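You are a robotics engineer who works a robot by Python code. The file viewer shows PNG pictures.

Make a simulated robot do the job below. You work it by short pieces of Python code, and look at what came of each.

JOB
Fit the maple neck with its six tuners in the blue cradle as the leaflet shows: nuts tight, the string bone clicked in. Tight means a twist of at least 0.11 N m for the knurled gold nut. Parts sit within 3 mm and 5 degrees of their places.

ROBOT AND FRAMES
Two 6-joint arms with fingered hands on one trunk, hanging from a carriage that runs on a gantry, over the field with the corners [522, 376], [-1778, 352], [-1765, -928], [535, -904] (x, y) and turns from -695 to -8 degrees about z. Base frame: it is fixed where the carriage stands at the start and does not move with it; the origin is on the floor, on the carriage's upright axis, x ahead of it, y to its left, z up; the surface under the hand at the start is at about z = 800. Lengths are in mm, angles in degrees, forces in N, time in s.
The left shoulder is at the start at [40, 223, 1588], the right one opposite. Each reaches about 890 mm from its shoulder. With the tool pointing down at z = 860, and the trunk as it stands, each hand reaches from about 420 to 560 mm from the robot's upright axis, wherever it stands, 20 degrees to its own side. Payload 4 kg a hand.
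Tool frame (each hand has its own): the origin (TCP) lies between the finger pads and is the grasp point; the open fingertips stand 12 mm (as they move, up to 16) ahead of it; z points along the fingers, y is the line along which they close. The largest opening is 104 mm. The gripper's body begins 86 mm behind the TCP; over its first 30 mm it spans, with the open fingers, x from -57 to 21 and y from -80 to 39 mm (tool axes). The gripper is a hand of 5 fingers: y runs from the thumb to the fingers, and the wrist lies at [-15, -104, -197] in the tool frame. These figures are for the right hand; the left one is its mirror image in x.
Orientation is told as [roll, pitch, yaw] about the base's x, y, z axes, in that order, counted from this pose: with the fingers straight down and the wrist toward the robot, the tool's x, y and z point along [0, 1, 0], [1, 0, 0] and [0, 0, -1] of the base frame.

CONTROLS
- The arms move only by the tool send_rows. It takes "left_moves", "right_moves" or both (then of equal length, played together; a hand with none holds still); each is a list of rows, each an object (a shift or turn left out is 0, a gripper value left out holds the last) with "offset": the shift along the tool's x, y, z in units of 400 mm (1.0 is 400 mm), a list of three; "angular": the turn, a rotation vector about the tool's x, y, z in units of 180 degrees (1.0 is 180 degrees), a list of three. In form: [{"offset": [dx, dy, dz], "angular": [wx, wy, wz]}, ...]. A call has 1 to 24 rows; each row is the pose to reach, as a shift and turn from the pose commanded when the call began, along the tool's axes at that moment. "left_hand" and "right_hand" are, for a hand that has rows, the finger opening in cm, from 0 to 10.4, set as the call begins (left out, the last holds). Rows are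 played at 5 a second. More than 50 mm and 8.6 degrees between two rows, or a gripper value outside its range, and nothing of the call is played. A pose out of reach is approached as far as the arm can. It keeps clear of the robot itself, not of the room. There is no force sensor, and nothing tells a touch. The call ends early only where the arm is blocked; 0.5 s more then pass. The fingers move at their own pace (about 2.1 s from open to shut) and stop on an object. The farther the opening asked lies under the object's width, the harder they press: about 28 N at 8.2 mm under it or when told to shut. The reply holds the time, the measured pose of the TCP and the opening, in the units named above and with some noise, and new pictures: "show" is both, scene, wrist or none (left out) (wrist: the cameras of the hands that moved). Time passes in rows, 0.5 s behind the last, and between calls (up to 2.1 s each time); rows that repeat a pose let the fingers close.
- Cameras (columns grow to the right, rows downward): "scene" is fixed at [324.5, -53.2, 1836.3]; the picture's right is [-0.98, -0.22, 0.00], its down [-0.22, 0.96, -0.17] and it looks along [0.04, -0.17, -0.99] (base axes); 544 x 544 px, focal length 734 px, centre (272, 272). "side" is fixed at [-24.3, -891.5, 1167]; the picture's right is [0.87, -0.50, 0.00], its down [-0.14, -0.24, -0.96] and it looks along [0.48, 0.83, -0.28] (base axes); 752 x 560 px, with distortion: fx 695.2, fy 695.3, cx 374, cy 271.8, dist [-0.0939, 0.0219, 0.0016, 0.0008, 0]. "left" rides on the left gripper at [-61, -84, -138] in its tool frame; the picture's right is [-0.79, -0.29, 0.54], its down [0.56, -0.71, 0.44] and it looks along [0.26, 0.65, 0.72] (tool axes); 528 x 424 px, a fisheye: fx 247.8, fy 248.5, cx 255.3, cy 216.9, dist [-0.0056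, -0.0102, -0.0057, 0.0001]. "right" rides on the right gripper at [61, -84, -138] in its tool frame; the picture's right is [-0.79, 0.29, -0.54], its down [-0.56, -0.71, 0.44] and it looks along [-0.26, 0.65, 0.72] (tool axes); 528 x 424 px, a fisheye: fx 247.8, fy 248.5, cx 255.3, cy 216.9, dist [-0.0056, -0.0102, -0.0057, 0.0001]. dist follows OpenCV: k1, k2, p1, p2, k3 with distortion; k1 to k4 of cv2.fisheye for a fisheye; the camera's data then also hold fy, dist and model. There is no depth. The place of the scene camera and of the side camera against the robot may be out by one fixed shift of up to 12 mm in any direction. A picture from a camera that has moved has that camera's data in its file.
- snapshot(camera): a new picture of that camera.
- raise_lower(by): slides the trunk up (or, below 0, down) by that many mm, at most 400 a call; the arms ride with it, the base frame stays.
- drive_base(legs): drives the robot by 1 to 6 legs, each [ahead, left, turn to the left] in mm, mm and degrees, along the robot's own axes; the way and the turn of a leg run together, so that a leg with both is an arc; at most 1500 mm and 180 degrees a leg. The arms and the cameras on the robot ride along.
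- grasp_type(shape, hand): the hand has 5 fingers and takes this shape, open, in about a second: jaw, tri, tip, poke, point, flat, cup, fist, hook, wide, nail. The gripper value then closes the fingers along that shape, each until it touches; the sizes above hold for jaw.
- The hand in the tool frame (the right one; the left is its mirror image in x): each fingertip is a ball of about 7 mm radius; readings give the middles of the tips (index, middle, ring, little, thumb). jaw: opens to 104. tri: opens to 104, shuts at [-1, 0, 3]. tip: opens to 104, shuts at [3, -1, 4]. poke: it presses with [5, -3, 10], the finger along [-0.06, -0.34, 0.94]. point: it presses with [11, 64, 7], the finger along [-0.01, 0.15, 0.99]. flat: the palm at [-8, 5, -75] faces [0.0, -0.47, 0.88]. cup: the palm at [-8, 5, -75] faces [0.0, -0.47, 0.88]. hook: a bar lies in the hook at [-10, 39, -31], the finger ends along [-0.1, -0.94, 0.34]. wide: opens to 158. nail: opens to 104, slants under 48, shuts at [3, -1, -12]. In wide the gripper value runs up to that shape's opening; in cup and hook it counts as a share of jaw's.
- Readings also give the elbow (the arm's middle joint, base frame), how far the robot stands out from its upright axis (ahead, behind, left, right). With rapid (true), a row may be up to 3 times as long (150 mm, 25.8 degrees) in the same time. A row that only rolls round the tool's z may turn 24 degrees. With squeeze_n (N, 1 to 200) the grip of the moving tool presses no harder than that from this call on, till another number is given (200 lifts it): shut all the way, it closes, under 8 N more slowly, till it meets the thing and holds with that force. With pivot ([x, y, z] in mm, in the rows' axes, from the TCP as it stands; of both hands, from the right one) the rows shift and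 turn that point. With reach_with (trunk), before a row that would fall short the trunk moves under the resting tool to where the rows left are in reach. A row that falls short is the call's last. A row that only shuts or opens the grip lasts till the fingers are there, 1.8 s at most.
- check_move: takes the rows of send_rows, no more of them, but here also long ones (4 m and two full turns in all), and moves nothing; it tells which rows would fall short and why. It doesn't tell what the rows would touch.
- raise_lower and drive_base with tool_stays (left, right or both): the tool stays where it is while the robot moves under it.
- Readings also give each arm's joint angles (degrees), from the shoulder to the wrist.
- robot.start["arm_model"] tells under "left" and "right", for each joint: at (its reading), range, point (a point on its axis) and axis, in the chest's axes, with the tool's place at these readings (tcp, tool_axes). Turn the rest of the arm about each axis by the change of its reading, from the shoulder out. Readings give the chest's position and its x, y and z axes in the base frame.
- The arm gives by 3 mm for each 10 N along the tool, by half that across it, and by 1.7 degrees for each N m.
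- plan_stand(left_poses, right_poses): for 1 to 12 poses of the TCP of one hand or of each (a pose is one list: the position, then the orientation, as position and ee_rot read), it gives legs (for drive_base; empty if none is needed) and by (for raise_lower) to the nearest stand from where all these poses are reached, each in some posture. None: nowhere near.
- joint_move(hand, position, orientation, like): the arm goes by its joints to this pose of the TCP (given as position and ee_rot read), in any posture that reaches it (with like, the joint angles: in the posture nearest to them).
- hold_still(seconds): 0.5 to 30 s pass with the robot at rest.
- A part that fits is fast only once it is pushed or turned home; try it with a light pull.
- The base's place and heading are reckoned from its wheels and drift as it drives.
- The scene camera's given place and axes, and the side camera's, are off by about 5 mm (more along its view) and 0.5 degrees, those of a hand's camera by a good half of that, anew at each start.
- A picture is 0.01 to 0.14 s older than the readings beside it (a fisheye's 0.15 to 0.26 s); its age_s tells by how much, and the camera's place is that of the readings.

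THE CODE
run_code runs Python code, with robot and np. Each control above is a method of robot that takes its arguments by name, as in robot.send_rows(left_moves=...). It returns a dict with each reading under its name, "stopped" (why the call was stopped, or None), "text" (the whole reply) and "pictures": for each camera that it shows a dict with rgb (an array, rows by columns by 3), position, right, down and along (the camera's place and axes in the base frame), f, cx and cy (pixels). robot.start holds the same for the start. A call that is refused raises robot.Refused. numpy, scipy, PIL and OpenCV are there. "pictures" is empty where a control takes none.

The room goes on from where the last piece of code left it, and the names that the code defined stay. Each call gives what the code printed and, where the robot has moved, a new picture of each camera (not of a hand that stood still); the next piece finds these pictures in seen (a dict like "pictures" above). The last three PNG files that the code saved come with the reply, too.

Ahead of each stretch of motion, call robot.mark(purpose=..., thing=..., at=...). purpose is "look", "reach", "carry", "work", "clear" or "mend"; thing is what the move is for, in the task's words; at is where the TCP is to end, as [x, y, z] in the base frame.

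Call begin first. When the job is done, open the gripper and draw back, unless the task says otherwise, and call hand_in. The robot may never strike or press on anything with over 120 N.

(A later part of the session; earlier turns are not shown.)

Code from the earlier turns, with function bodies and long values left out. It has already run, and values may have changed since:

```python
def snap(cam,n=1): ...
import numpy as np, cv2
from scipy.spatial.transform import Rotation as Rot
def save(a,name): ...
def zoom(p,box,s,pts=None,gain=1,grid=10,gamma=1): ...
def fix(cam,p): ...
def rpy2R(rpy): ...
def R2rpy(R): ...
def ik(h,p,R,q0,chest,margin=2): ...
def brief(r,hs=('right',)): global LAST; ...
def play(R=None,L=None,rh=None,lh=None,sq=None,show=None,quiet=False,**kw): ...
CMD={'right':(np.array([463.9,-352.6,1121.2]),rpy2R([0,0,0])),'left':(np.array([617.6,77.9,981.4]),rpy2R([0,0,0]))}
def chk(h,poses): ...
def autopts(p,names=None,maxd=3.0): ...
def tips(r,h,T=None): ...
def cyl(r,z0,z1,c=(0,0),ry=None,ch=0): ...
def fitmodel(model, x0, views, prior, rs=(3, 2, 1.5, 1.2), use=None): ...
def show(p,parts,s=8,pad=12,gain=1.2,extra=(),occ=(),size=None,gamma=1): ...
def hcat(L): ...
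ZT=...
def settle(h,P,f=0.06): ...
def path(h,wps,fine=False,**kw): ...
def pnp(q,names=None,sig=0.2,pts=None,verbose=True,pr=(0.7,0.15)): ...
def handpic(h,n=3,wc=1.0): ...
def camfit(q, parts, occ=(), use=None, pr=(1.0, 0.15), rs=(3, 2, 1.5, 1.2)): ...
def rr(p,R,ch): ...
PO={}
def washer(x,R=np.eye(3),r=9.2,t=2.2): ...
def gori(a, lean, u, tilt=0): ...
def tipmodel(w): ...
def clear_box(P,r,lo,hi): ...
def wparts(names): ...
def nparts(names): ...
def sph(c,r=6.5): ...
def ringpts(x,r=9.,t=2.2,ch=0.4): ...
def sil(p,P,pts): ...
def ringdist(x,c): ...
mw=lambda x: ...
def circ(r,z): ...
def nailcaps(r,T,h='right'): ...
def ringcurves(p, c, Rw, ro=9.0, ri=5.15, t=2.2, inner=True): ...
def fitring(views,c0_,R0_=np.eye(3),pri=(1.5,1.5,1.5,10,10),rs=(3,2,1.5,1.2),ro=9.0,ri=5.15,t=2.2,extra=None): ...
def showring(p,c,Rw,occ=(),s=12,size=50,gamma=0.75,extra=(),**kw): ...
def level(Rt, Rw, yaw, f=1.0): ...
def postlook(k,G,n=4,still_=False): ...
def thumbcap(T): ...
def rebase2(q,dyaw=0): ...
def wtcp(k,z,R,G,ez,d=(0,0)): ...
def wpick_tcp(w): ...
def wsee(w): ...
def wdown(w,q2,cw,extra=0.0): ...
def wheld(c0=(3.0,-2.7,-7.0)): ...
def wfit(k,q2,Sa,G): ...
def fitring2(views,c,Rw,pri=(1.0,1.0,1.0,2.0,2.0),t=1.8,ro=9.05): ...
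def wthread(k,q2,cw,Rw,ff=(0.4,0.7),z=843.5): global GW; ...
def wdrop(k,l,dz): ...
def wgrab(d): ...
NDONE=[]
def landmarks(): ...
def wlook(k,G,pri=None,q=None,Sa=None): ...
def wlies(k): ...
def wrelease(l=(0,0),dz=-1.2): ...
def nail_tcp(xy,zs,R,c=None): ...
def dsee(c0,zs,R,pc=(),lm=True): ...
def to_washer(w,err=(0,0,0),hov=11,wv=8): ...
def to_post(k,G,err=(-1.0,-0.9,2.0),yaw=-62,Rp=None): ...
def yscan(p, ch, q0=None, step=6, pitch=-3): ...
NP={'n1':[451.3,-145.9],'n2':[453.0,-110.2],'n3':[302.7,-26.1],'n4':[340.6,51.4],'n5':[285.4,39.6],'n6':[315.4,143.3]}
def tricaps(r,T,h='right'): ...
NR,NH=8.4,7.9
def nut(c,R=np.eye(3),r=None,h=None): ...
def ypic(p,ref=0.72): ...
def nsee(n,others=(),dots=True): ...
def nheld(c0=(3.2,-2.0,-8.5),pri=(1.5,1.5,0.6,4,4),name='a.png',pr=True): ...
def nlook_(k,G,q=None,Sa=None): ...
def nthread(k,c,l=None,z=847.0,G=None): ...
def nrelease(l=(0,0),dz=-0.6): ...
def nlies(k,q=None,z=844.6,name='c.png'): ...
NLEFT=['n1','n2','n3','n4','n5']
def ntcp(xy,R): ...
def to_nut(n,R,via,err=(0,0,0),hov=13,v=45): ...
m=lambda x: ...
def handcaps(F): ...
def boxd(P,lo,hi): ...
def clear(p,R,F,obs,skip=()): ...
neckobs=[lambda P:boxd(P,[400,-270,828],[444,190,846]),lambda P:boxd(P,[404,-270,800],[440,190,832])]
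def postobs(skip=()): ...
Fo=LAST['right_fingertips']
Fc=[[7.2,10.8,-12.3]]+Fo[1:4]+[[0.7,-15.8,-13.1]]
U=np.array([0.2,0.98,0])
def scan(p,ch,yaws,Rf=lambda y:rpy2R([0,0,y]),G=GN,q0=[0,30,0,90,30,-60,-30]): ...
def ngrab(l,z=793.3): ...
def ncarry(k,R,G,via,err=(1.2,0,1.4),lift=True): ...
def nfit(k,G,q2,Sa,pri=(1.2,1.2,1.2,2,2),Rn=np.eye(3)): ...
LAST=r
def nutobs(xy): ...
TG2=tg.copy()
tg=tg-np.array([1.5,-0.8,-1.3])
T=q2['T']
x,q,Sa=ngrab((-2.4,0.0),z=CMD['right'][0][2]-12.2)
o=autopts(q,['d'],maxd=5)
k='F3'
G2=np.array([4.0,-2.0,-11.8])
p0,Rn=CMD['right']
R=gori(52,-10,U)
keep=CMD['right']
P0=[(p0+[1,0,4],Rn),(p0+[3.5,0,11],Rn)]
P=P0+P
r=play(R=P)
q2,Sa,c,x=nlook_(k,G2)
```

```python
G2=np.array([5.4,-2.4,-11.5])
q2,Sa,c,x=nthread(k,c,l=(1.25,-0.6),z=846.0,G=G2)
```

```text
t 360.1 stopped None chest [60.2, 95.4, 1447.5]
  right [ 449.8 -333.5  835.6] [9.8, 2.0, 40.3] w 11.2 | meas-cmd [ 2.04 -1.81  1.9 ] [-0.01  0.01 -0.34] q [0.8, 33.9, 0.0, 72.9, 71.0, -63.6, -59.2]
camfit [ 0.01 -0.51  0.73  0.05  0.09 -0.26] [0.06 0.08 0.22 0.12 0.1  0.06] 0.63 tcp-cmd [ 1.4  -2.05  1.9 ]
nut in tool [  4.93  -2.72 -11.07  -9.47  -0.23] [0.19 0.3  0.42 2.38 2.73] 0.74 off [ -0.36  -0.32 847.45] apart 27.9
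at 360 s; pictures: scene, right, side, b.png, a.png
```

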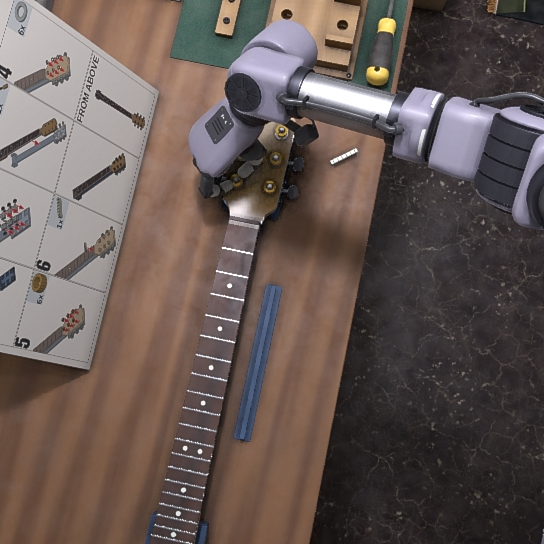

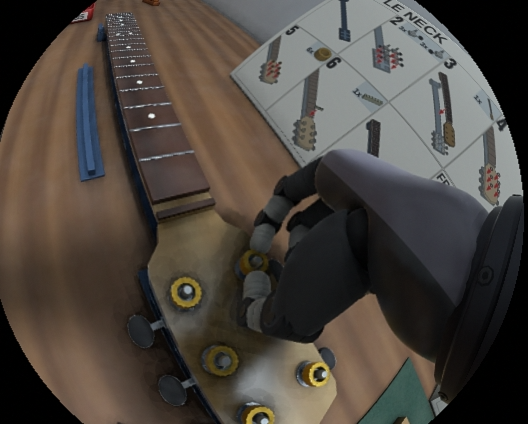

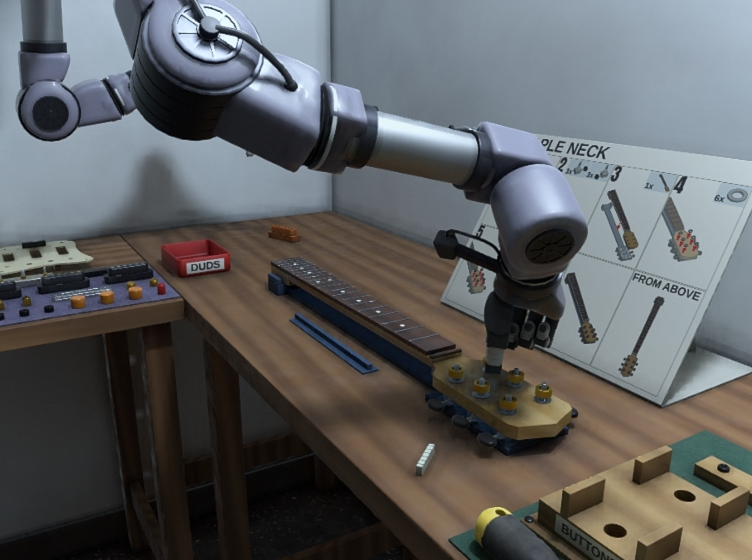

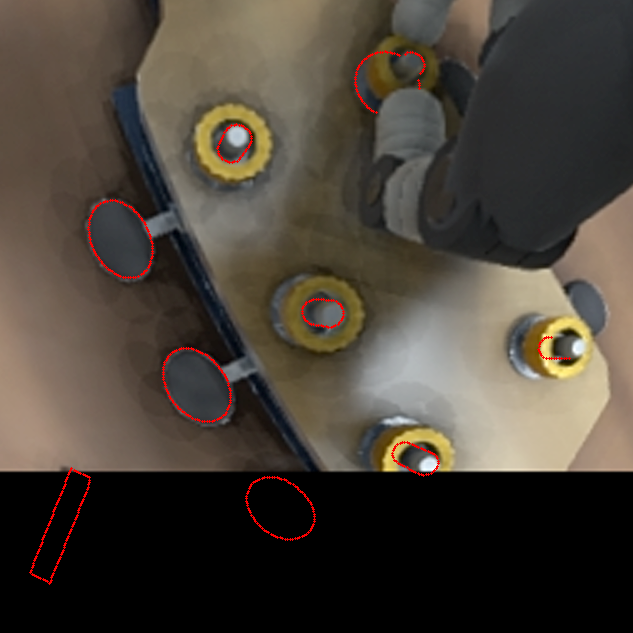

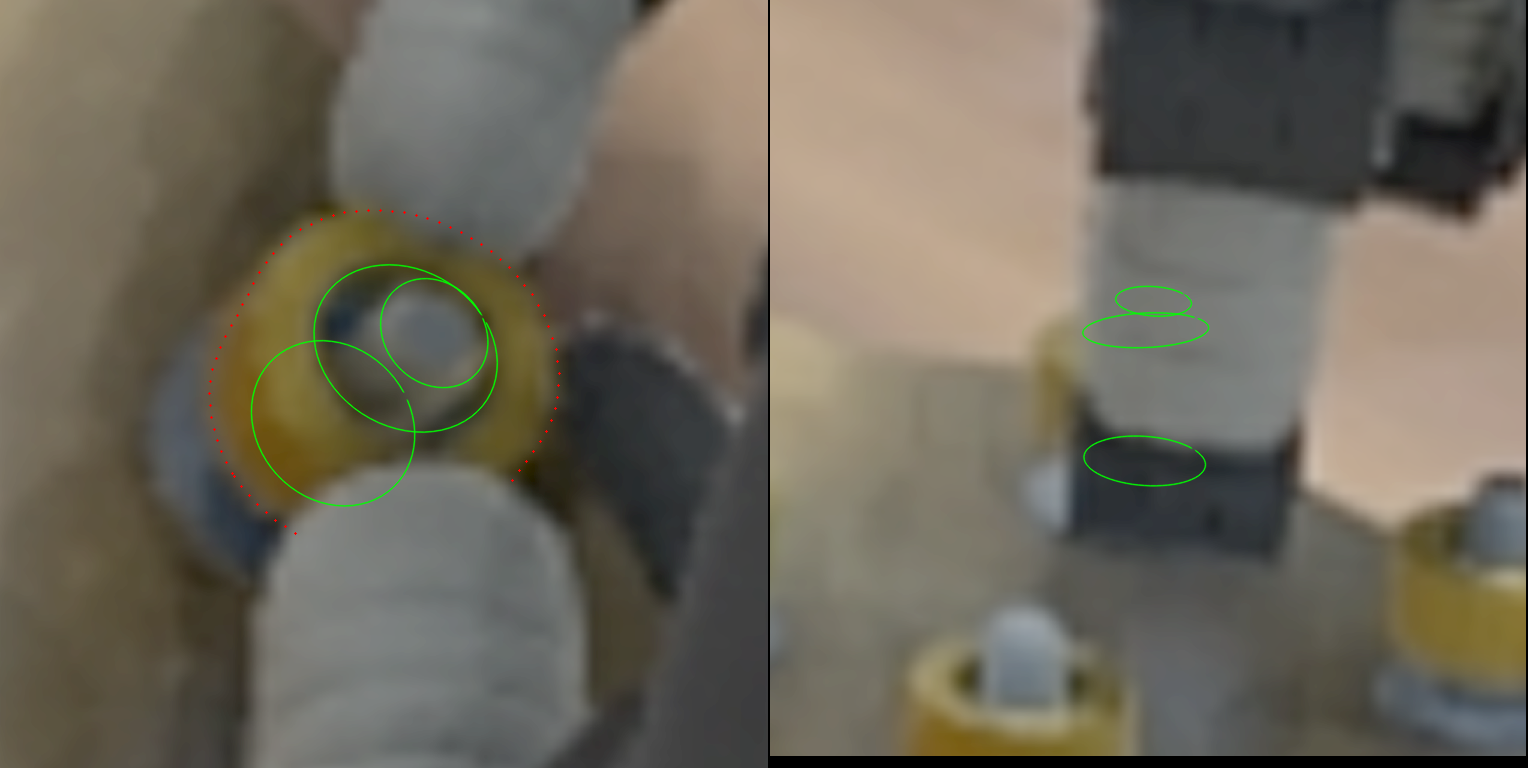

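```python
GT=np.array([-1.8,1.3,3.7]); CH=np.array([60.2,95.5,1447.5])
def jpath(k,y0,y1,step=8.4,z=844.5,q0=(-2,42,0,70,80,-54,-68)):
    qq=np.array(q0,float); Q=[]
    for y in np.linspace(y0,y1,int(abs(y1-y0)/step)+1):
        R=rpy2R([0,0,y]); qq,e=ik('right',np.r_[PO[k],z]-R@GT,R,qq,CH); Q.append(np.r_[y,qq,e])
    return np.array(Q)
np.set_printoptions(linewidth=200,suppress=True)
for k_ in PO:
    Q=jpath(k_,70,-165); d=np.abs(np.diff(Q[:,1:8],axis=0)).max(1)/8.4
    print(k_,'rate',d.round(1).tolist(),'err',Q[:,8].max().round(1)); print(Q[[0,2,8,14,20,25,27],:8].round().astype(int).tolist())
print(LAST["right joints allow a turn about the tool's z of"])
```

```text
F1 rate [1.2, 1.1, 1.2, 1.3, 1.5, 1.7, 1.8, 1.9, 1.8, 1.7, 1.5, 1.3, 1.2, 1.0, 0.9, 0.8, 0.8, 0.8, 0.8, 0.8, 0.8, 0.8, 0.8, 0.8, 0.8, 0.8, 1.0] err 0.0
[[70, 15, 38, 0, 49, 76, -79, -105], [53, 5, 41, 0, 62, 82, -66, -85], [0, -14, 36, 0, 84, 42, -34, -7], [-52, -9, 23, 0, 81, -11, -52, 65], [-104, 7, 16, 0, 67, -21, -82, 106], [-148, 24, 16, 0, 44, -9, -97, 138], [-165, 33, 18, 0, 29, -2, -96, 151]]
F2 rate [1.1, 1.1, 1.2, 1.3, 1.5, 1.6, 1.7, 1.7, 1.7, 1.6, 1.4, 1.3, 1.1, 1.0, 0.9, 0.8, 0.8, 0.8, 0.8, 0.8, 0.8, 0.8, 0.8, 0.8, 0.8, 0.8, 0.8] err 0.0
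[[70, 8, 37, 0, 63, 76, -77, -95], [53, -1, 39, 0, 73, 78, -63, -77], [0, -15, 32, 0, 89, 33, -37, -1], [-52, -10, 17, 0, 85, -17, -55, 66], [-104, 5, 11, 0, 70, -25, -85, 107], [-148, 21, 12, 0, 51, -11, -101, 141], [-165, 27, 14, 0, 41, -2, -103, 155]]
F3 rate [1.0, 1.1, 1.2, 1.3, 1.4, 1.5, 1.6, 1.6, 1.5, 1.4, 1.3, 1.2, 1.1, 1.0, 0.9, 0.9, 0.8, 0.8, 0.8, 0.8, 0.8, 0.8, 0.8, 0.9, 0.9, 0.9, 0.9] err 0.0
[[70, 3, 34, 0, 73, 73, -75, -88], [53, -4, 36, 0, 81, 72, -62, -71], [0, -16, 26, 0, 93, 25, -40, 2], [-52, -10, 12, 0, 87, -22, -57, 65], [-104, 5, 6, 0, 72, -30, -87, 108], [-148, 19, 8, 0, 55, -14, -104, 143], [-165, 24, 11, 0, 49, -4, -107, 158]]
N1 rate [1.0, 1.0, 1.1, 1.3, 1.5, 1.8, 2.0, 2.1, 2.0, 1.8, 1.5, 1.3, 1.1, 0.9, 0.8, 0.7, 0.7, 0.7, 0.7, 0.7, 0.7, 0.7, 0.8, 0.8, 0.8, 0.8, 0.8] err 0.0
[[70, 2, 43, 0, 62, 84, -75, -101], [53, -7, 46, 0, 71, 89, -60, -84], [0, -24, 40, 0, 90, 41, -29, -1], [-52, -18, 25, 0, 88, -11, -51, 70], [-104, -2, 17, 0, 77, -19, -84, 107], [-148, 12, 18, 0, 60, -6, -102, 139], [-165, 18, 20, 0, 52, 3, -105, 153]]
N2 rate [1.0, 1.0, 1.2, 1.4, 1.6, 1.8, 1.8, 1.8, 1.7, 1.6, 1.4, 1.2, 1.0, 0.9, 0.8, 0.8, 0.7, 0.7, 0.7, 0.7, 0.8, 0.8, 0.8, 0.8, 0.8, 0.9, 0.9] err 0.0
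[[70, -4, 42, 0, 74, 82, -72, -93], [53, -12, 44, 0, 81, 83, -57, -76], [0, -25, 35, 0, 94, 31, -32, 4], [-52, -19, 19, 0, 91, -17, -54, 69], [-104, -3, 12, 0, 80, -24, -86, 107], [-148, 10, 14, 0, 65, -9, -105, 141], [-165, 15, 16, 0, 59, 1, -109, 156]]
N3 rate [1.0, 1.1, 1.2, 1.4, 1.5, 1.6, 1.6, 1.6, 1.6, 1.4, 1.3, 1.1, 1.0, 0.9, 0.8, 0.8, 0.8, 0.8, 0.8, 0.8, 0.8, 0.8, 0.8, 0.9, 0.9, 0.9, 0.9] err 0.0
[[70, -7, 39, 0, 82, 78, -70, -86], [53, -14, 40, 0, 89, 76, -56, -69], [0, -25, 28, 0, 98, 23, -36, 6], [-52, -19, 13, 0, 94, -23, -56, 68], [-104, -4, 7, 0, 81, -29, -88, 108], [-148, 9, 9, 0, 68, -12, -108, 143], [-165, 13, 12, 0, 64, -1, -112, 159]]
[200.0, -40.0]
at 360 s; pictures: none, as the robot has not moved
```

```python
p0,R=CMD['right']; d=np.array([0.25,0.2,0])
r=play(R=[(p0+d+[0,0,-0.7],R),(p0+d+[0,0,-1.6],R),(p0+d+[0,0,-2.1],R)],quiet=True)
p0,R=CMD['right']; ER=np.array([1.7,-2.0,0.6]); Y0=52; Rs=rpy2R([0,0,Y0]); top=np.r_[PO['F3'],868]-Rs@GT-ER
robot.mark(purpose='clear',thing='knurled gold nut',at=top.tolist())
def slerp(A,B,f): return Rot.from_rotvec(Rot.from_matrix(B@A.T).as_rotvec()*f).as_matrix()@A
P=[(p0,R),(p0,R),(p0+[0,0,3],R),(p0+[0,0,12],R),(p0+[0,0,23],R),((p0+[0,0,28])*0.6+top*0.4,slerp(R,Rs,0.4)),((p0+[0,0,28])*0.15+top*0.85,slerp(R,Rs,0.85)),(top,Rs)]
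r=play(R=P,rh=26,quiet=True)
NDONE.append('F3'); NLEFT.remove('n2')
r=robot.grasp_type(shape='tri',hand='right'); LAST=r; brief(r); print(r['right_fingertips'])
Sa=fix('side',snap('side',16)); SA6=Sa
q=handpic('right',5)
def lm2(zs=None):
    P=landmarks()
    for k_ in NDONE: P+=nut(np.r_[PO[k_],(zs or {}).get(k_,ZN[k_])])+[cyl(9.05,835.5,837.5,PO[k_],ch=0.4)]
    return P
ZN={k_:845.0 for k_ in PO}
q2=camfit(q,lm2(),tricaps(LAST,q['T'])+thumbcap(q['T']),pr=(2,0.15),rs=(4,3,2,1.5,1.2))
save(show(q2,lm2(),s=3,occ=tricaps(LAST,q2['T'])+thumbcap(q2['T']),gamma=0.8),'b.png')
save(zoom(Sa,(435,350,565,425),10),'a.png')
```

```text
t 365.0 stopped None chest [60.1, 95.5, 1447.5]
  right [ 445.1 -333.2  871.6] [-0.2, -0.1, 51.8] w 94.3 | meas-cmd [ 3.16 -2.64  0.5 ] [-0.04 -0.22 -0.2 ] q [-6.9, 38.7, 0.0, 86.6, 72.7, -61.0, -65.5]
[[11.0, 58.8, 3.1], [-10.1, 54.1, 5.2], [-26.2, -7.5, -55.2], [-42.0, -8.9, -63.1], [1.4, -58.4, 2.4]]
camfit [ 0.59 -0.28 -0.41 -0.09 -0.18 -0.19] [0.09 0.08 0.16 0.11 0.09 0.04] 0.67 tcp-cmd [ 3.16 -2.22 -0.41]
at 367 s; pictures: scene, right, side, b.png, a.png
```

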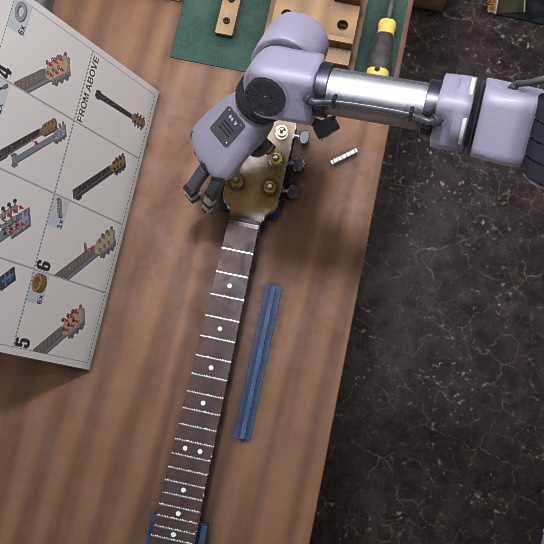

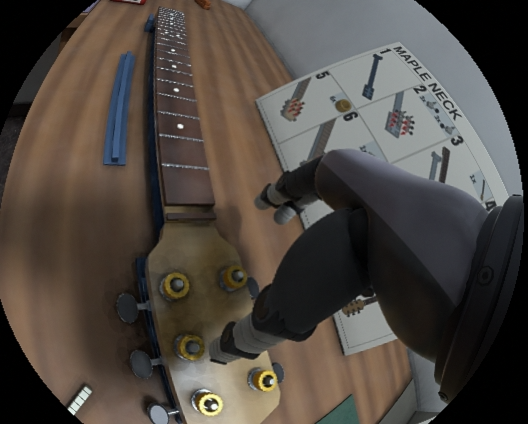

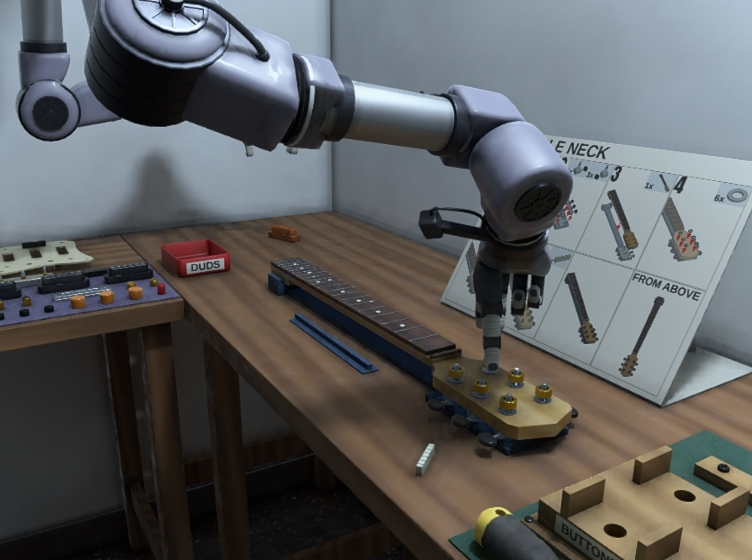

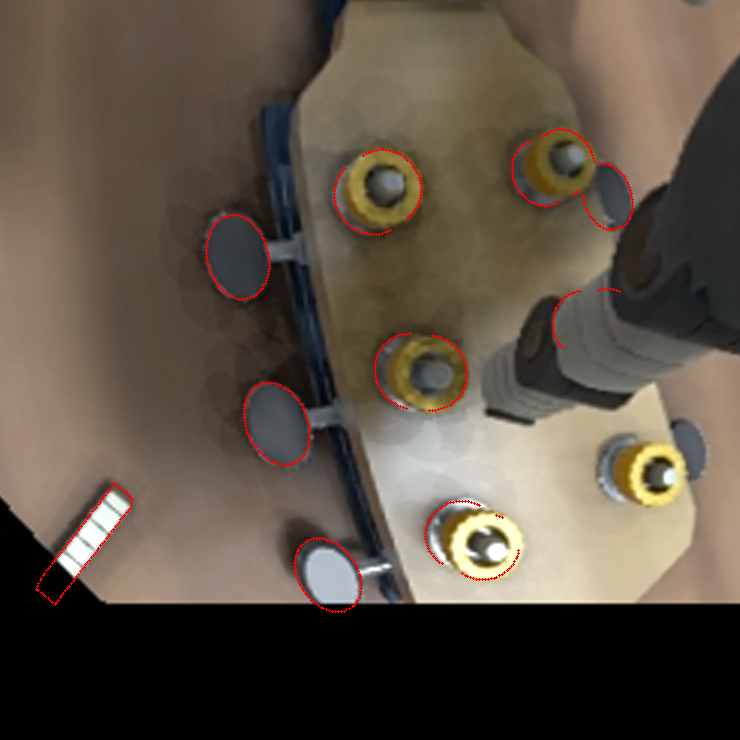

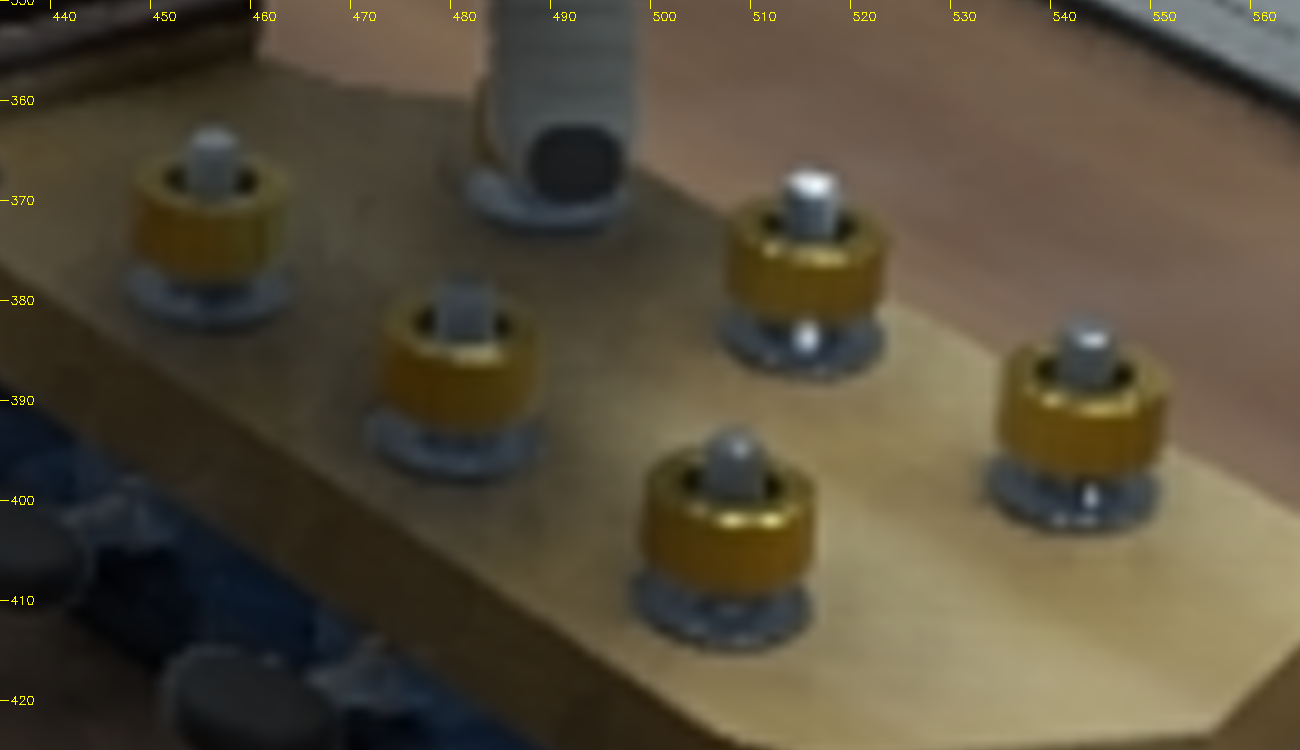

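```python
k='F3'; ER=np.array([2.5,-2.2,0.4])
def spose(k,y,z,er): R=rpy2R([0,0,y]); return (np.r_[PO[k],z]-R@GT-np.array(er),R)
tg,R=spose(k,Y0,844.3,ER); robot.mark(purpose='reach',thing='knurled gold nut',at=(tg+ER).tolist())
p0,_=CMD['right']; P=[(p0+(tg-p0)*f,R) for f in (0.03,0.07,0.11,0.16,0.22,0.32,0.48,0.7,0.9,0.99,1)]
r=play(R=P,rh=26,sq=9); print(r['right_fingertips'])
def tcaps(r,T):
    p,R=T; F=np.array(r['right_fingertips']); t=F[4]; C=[]
    for f in F[:2]: C+=[(f,f+[0,11,-12],7.3),(f+[0,11,-12],f+[0,22,-37],8.5),(f+[0,22,-37],np.array([f[0],35,-75.]),9)]
    C+=[(t,t+[0,-8,-22],8.8),(t+[0,-8,-22],t+[-3,-14,-52],12.5),(t+[-3,-14,-52],np.array([-5,-28,-95.]),22),
       (np.array([-31,20,-34.]),F[2]+[0,6,12],9),(np.array([-31,20,-34.]),np.array([-31,25,-80.]),9),(np.array([-49,9,-50.]),F[3],9)]
    return [('c',p+R@a,p+R@b,r_) for a,b,r_ in C]+thumbcap(T)
def slook(k,name='a.png',fitz=True,n=10):
    q=handpic('right',5); Sa=fix('side',snap('side',n)); occ=tcaps(LAST,q['T'])
    L=landmarks()
    for k_ in PO:
        L+=[cyl(9.05,835.5,837.5,PO[k_],ch=0.4)]+nut(np.r_[PO[k_],ZN[k_]])
    q2=camfit(q,L,occ,pr=(2,0.15),rs=(4,3,2,1.5,1.2)); T=q2['T']; occ=tcaps(LAST,T); tp=tips(LAST,'right',T); F=np.array(LAST['right_fingertips'])
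    print(' yaw %.0f nut in tool'%R2rpy(T[1])[2],((np.r_[PO[k],ZN[k]]-T[0])@T[1]).round(2),'tips',F[[0,1,4]].tolist(),'r',np.linalg.norm(tp[[0,1,4],:2]-PO[k],axis=1).round(1),'z',tp[[0,1,4],2].round(1))
    pp=nut(np.r_[PO[k],ZN[k]])
    save(hcat([show(q2,pp,s=9,size=70,gamma=0.65,occ=occ),show(Sa,pp,s=11,size=58,gamma=0.65,occ=occ)]),name)
    save(show(q2,L,s=2.2,occ=occ,gamma=0.8),'b.png')
    return q2,Sa
q2,Sa=slook(k)
```

```text
t 371.1 stopped None chest [60.2, 95.5, 1447.5]
  right [ 443.1 -331.9  848.2] [-0.2, -0.1, 51.8] w 25.9 | meas-cmd [ 1.96 -1.54  0.6 ] [-0.04 -0.22 -0.2 ] q [-5.4, 36.1, 0.0, 82.1, 71.9, -60.6, -69.4]
[[6.7, 20.0, 4.2], [-9.6, 19.8, 4.4], [-25.5, -6.3, -56.5], [-42.0, -8.9, -63.1], [-0.1, -21.2, 3.6]]
camfit [ 0.04  0.19  0.51  0.09 -0.33 -0.39] [0.07 0.05 0.16 0.1  0.08 0.04] 0.71 tcp-cmd [ 1.4  -0.62  0.86]
 yaw 51 nut in tool [-3.61  0.74  3.48] tips [[6.7, 20.0, 4.2], [-9.6, 19.8, 4.4], [-0.1, -21.2, 3.6]] r [21.8 20.  22.2] z [844.3 844.2 844.7]
at 371 s; pictures: scene, right, side, a.png, b.png
```

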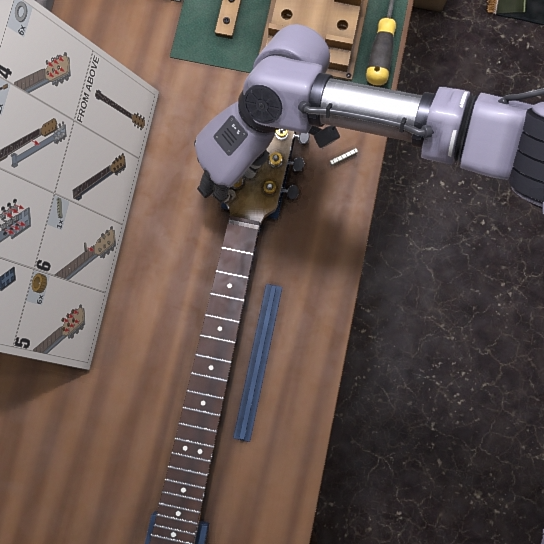

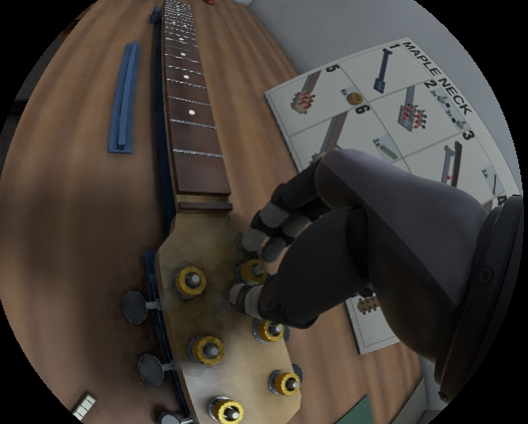

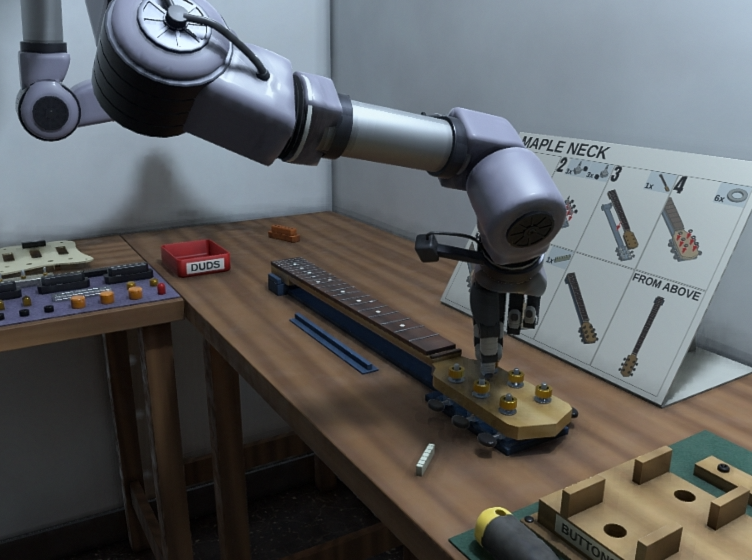

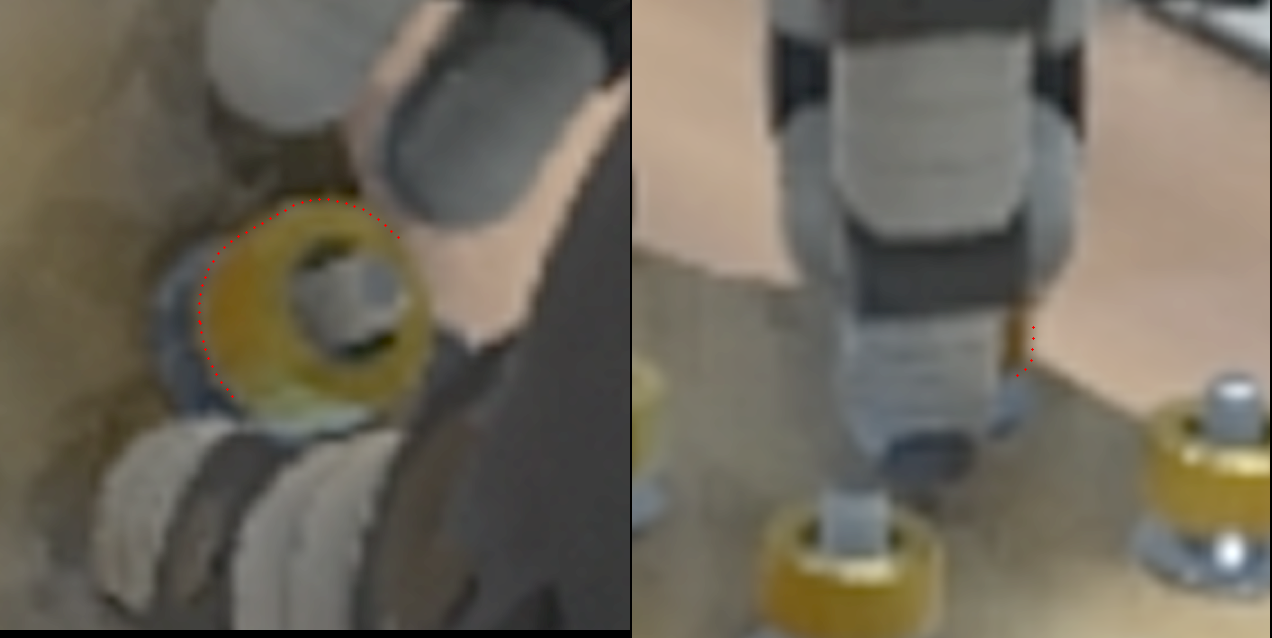

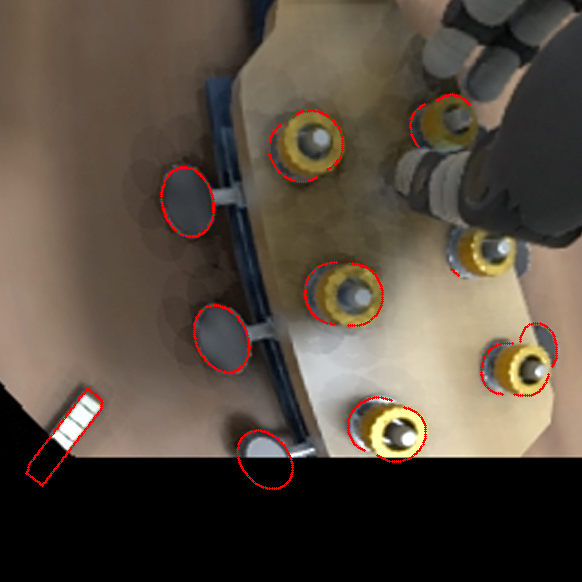

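```python
GT=np.array([-1.3,0.8,4.0]); ER=np.array([1.5,-1.0,0.7])
robot.mark(purpose='work',thing='knurled gold nut',at=(spose(k,-148,843.5,[0,0,0])[0]).tolist())
p=spose(k,Y0,844.4,ER)
r=play(R=[p,p,p],rh=0,sq=9); print(r['right_fingertips'])
P=[spose(k,Y0-100*f,844.4-0.7*min(1,f*3)-0.2*f,ER) for f in np.linspace(0,1,13)[1:]]
r=play(R=P)
q2,Sa=slook(k)
```

```text
t 372.1 stopped None chest [60.2, 95.6, 1447.5]
  right [ 444.2 -331.8  848.4] [-0.2, -0.1, 51.8] w 9.9 | meas-cmd [ 1.36 -0.33  0.7 ] [-0.04 -0.22 -0.2 ] q [-4.9, 36.0, 0.0, 81.4, 71.9, -60.8, -69.8]
[[7.2, 12.6, 3.9], [-9.6, 11.9, 3.9], [-25.5, -6.3, -56.5], [-42.0, -8.9, -63.1], [0.3, -14.2, 3.6]]
t 375.0 stopped None chest [60.8, 95.1, 1448.6]
  right [ 447.3 -330.7  846.1] [-0.1, -0.1, -48.4] w 11.6 | meas-cmd [ 2.51 -0.52 -0.7 ] [-0.14  0.01 -0.4 ] q [-11.3, 12.7, 0.0, 87.6, -20.6, -54.6, 62.3]
camfit [ 1.12 -0.24 -0.87  0.05  0.05  0.57] [0.09 0.18 0.22 0.14 0.1  0.1 ] 0.8 tcp-cmd [ 2.64 -1.04 -0.95]
 yaw -48 nut in tool [-2.12 -0.    0.86] tips [[5.4, 10.6, 2.8], [-10.1, 11.3, 3.0], [0.6, -13.3, 2.3]] r [13.  13.8 13.6] z [843.  842.9 843.6]
at 375 s; pictures: scene, right, side, a.png, b.png
```

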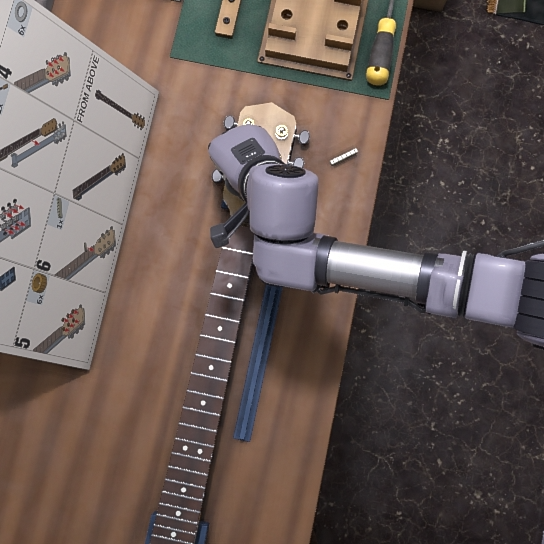

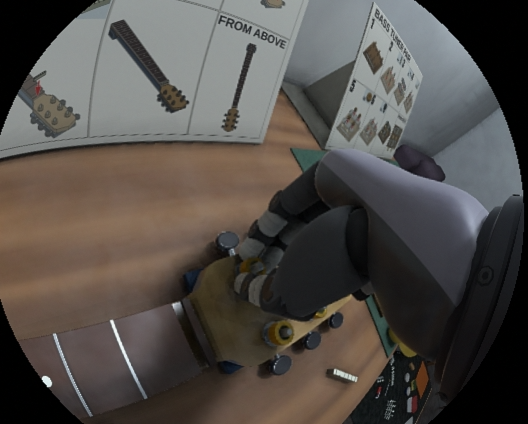

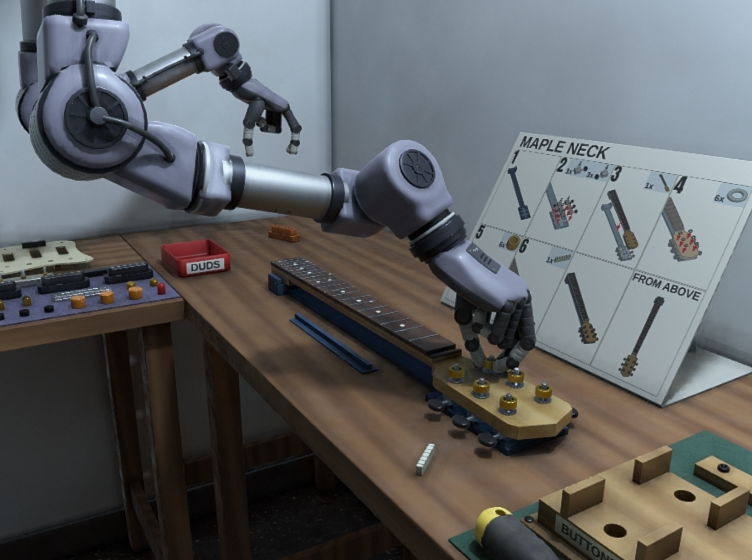

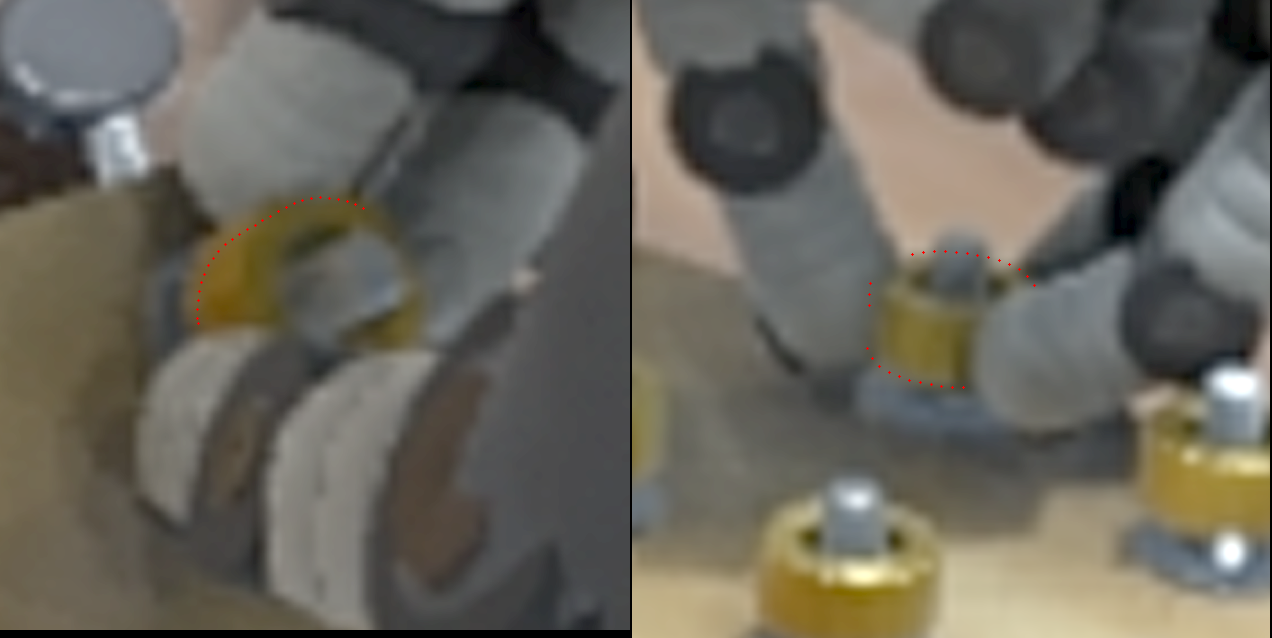

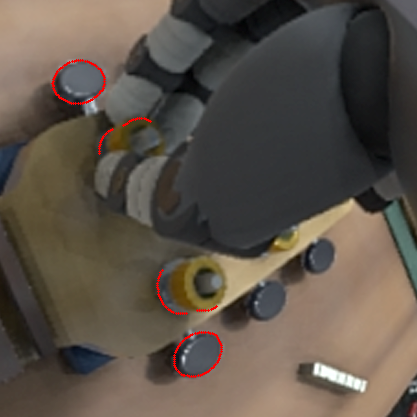

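```python
ER2=np.array([2.0,-1.0,0.0])
P=[spose(k,-48-100*f,843.5-0.2*f,ER+(ER2-ER)*min(1,2*f)) for f in np.linspace(0,1,13)[1:]]
r=play(R=P)
q2,Sa=slook(k)
```

```text
t 377.8 stopped None chest [61.0, 95.0, 1448.6]
  right [ 448.6 -334.3  847.8] [0.1, 0.1, -148.3] w 11.7 | meas-cmd [ 3.37 -1.98  0.5 ] [-0.03 -0.14 -0.3 ] q [18.7, 8.6, 0.0, 55.3, -13.3, -104.4, 143.6]
camfit [ 0.99  0.38  0.46 -0.21 -0.08  0.51] [0.12 0.08 0.21 0.09 0.08 0.05] 0.72 tcp-cmd [ 2.97 -0.89  0.36]
 yaw -148 nut in tool [-1.74  1.67  2.65] tips [[6.0, 11.1, 4.2], [-10.1, 11.3, 3.0], [-0.1, -12.8, 1.0]] r [12.2 12.7 14.6] z [843.5 844.6 846.7]
at 378 s; pictures: scene, right, side, a.png, b.png
```

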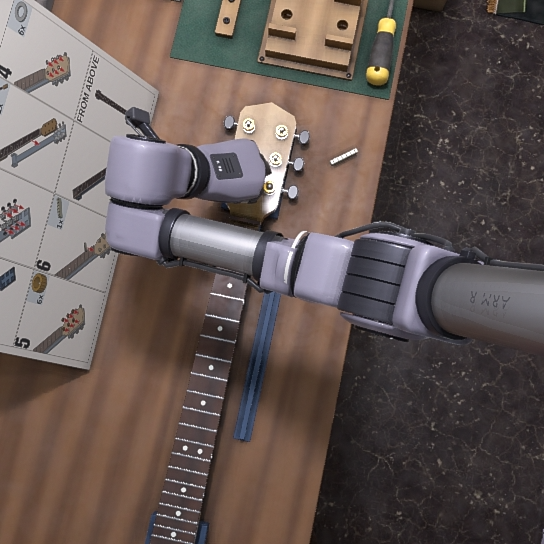

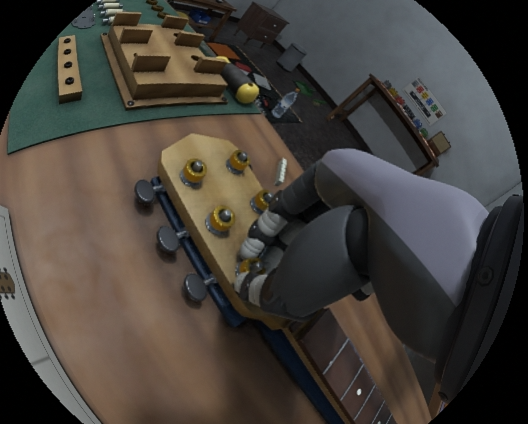

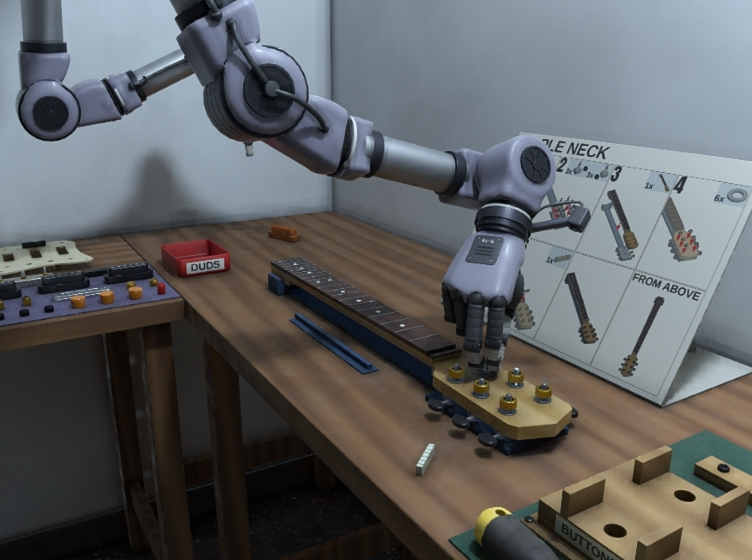

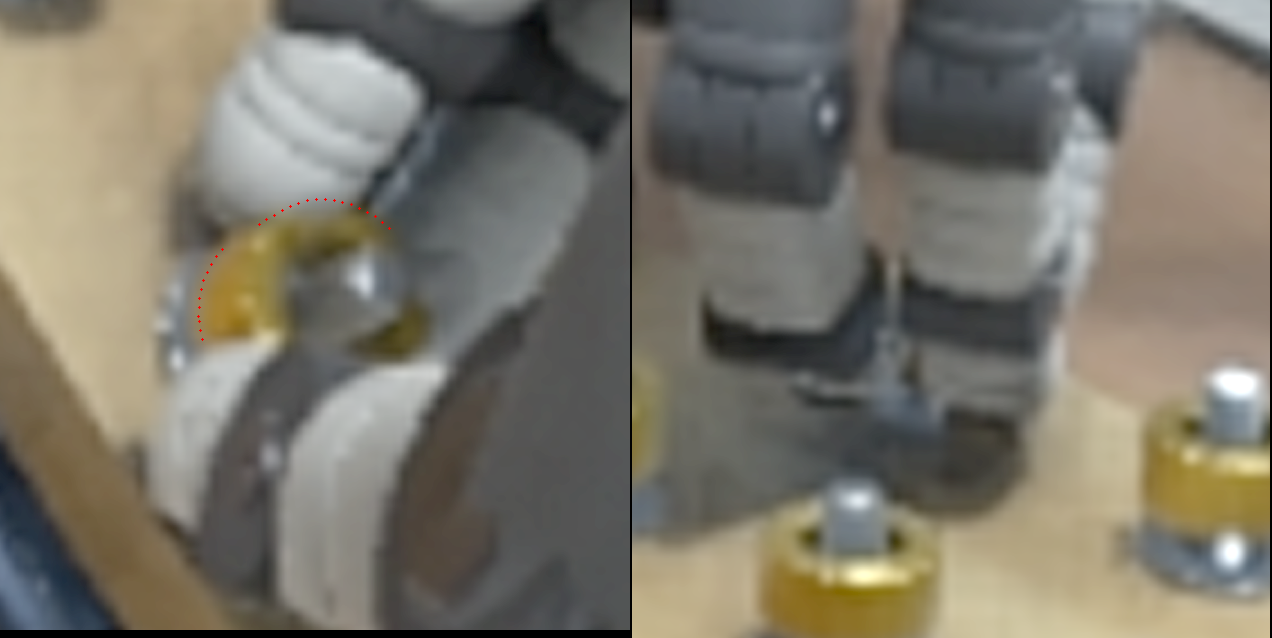

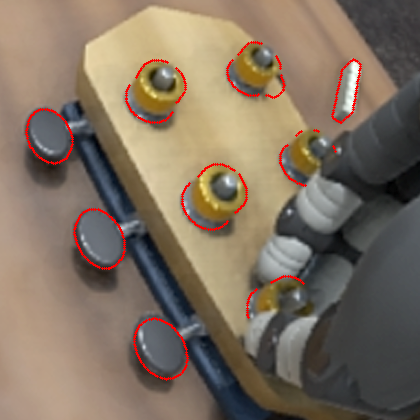

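```python
def erat(k,y):
    E=ERT[k]; ys=sorted(E); return np.array([np.interp(y,ys,[E[v][i] for v in ys]) for i in range(3)])
ERT={'F3':{52:[1.7,-1.2,0.7],-48:[2.5,-1.0,-0.7],-148:[2.8,-1.0,0.3]}}
def back(k,z,y1=52,lift=14,step=22.5,k2=None):
    p0,R=CMD['right']; y0=R2rpy(R)[2]; k2=k2 or k; pe,Re=spose(k2,y1,z,erat(k2,y1))
    c=np.r_[PO[k],0]-erat(k,-48)*[1,1,0]; c[2]=p0[2]+lift
    P=[(p0,R),(p0+(c-p0)*[0.2,0.2,0.45],rpy2R([0,0,y0+3])),(c,rpy2R([0,0,y0+11.3]))]
    ya,yb=y0+11.3,y1-13; n=int(np.ceil((yb-ya)/step))
    P+=[(c,rpy2R([0,0,ya+(yb-ya)*i/n])) for i in range(1,n+1)]
    P+=[(c+(pe-c)*[0.7,0.7,0.35],rpy2R([0,0,y1-4.7])),(c+(pe-c)*[1,1,0.85],rpy2R([0,0,y1-0.6])),(pe,Re)]
    return P
P=back(k,843.7); print(len(P),chk('right',P))
r=play(R=P,rh=27); print(r['right_fingertips'])
q2,Sa=slook(k)
def nutz(k,q2,Sa=None,name='c.png'):
    occ=tcaps(LAST,q2['T']); pc=[('c',np.r_[PO[k],846],np.r_[PO[k],852.5],3.3)]
    V=[(q2,occ+pc),(ypic(q2),occ+pc)]+([(Sa,occ+pc),(ypic(Sa),occ+pc)] if Sa is not None else [])
    x,sd,rms=fitmodel(lambda x:nut(np.r_[PO[k],0]+x),[0,0,ZN[k]-0.3],V,(0.15,0.15,2),rs=(3,2,1.5,1.2)); print('nut',k,x,sd,round(rms,2))
    pp=nut(np.r_[PO[k],0]+x); ex=[circ(3,853.9)+[*PO[k],0],circ(9.05,837.2)+[*PO[k],0]]
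    save(hcat([show(v,pp,s=13,size=50,gamma=0.7,occ=o,extra=ex) for v,o in V[::2]]),name); return x[2]
nutz(k,q2)
```

```text
14 right hand would fall short: row 11, 12, 13, 14 (row 11: joint 6 at its end (1 is at the shoulder); short by 1.0 mm and 139.0 degrees; another posture of the arm reaches the last pose; with reach_with the robot looks for a place from which the rows are in reach)
t 382.1 stopped None chest [61.0, 94.8, 1448.6]
  right [ 444.3 -332.9  849.5] [-0.1, 0.4, 52.1] w 29.4 | meas-cmd [ 1.66 -1.63  2.5 ] [-0.38  0.17  0.1 ] q [-4.6, 35.9, 0.0, 81.4, 71.4, -61.3, -69.5]
[[7.1, 19.7, 3.8], [-10.2, 21.9, 4.3], [-26.2, -7.9, -56.2], [-41.8, -9.9, -62.2], [-0.2, -21.4, 2.4]]
camfit [ 0.44 -0.26 -0.85  0.19 -0.45 -0.32] [0.06 0.05 0.15 0.1  0.08 0.04] 0.69 tcp-cmd [ 1.89 -1.62  0.36]
 yaw 52 nut in tool [-0.87  1.01  2.37] tips [[7.1, 19.7, 3.8], [-10.2, 21.9, 4.3], [-0.2, -21.4, 2.4]] r [20.3 22.9 22.4] z [843.6 843.2 844.9]
nut F3 [  0.06  -0.19 845.43] [0.14 0.09 0.24] 0.85
at 382 s; pictures: scene, right, side, a.png, b.png, c.png
```

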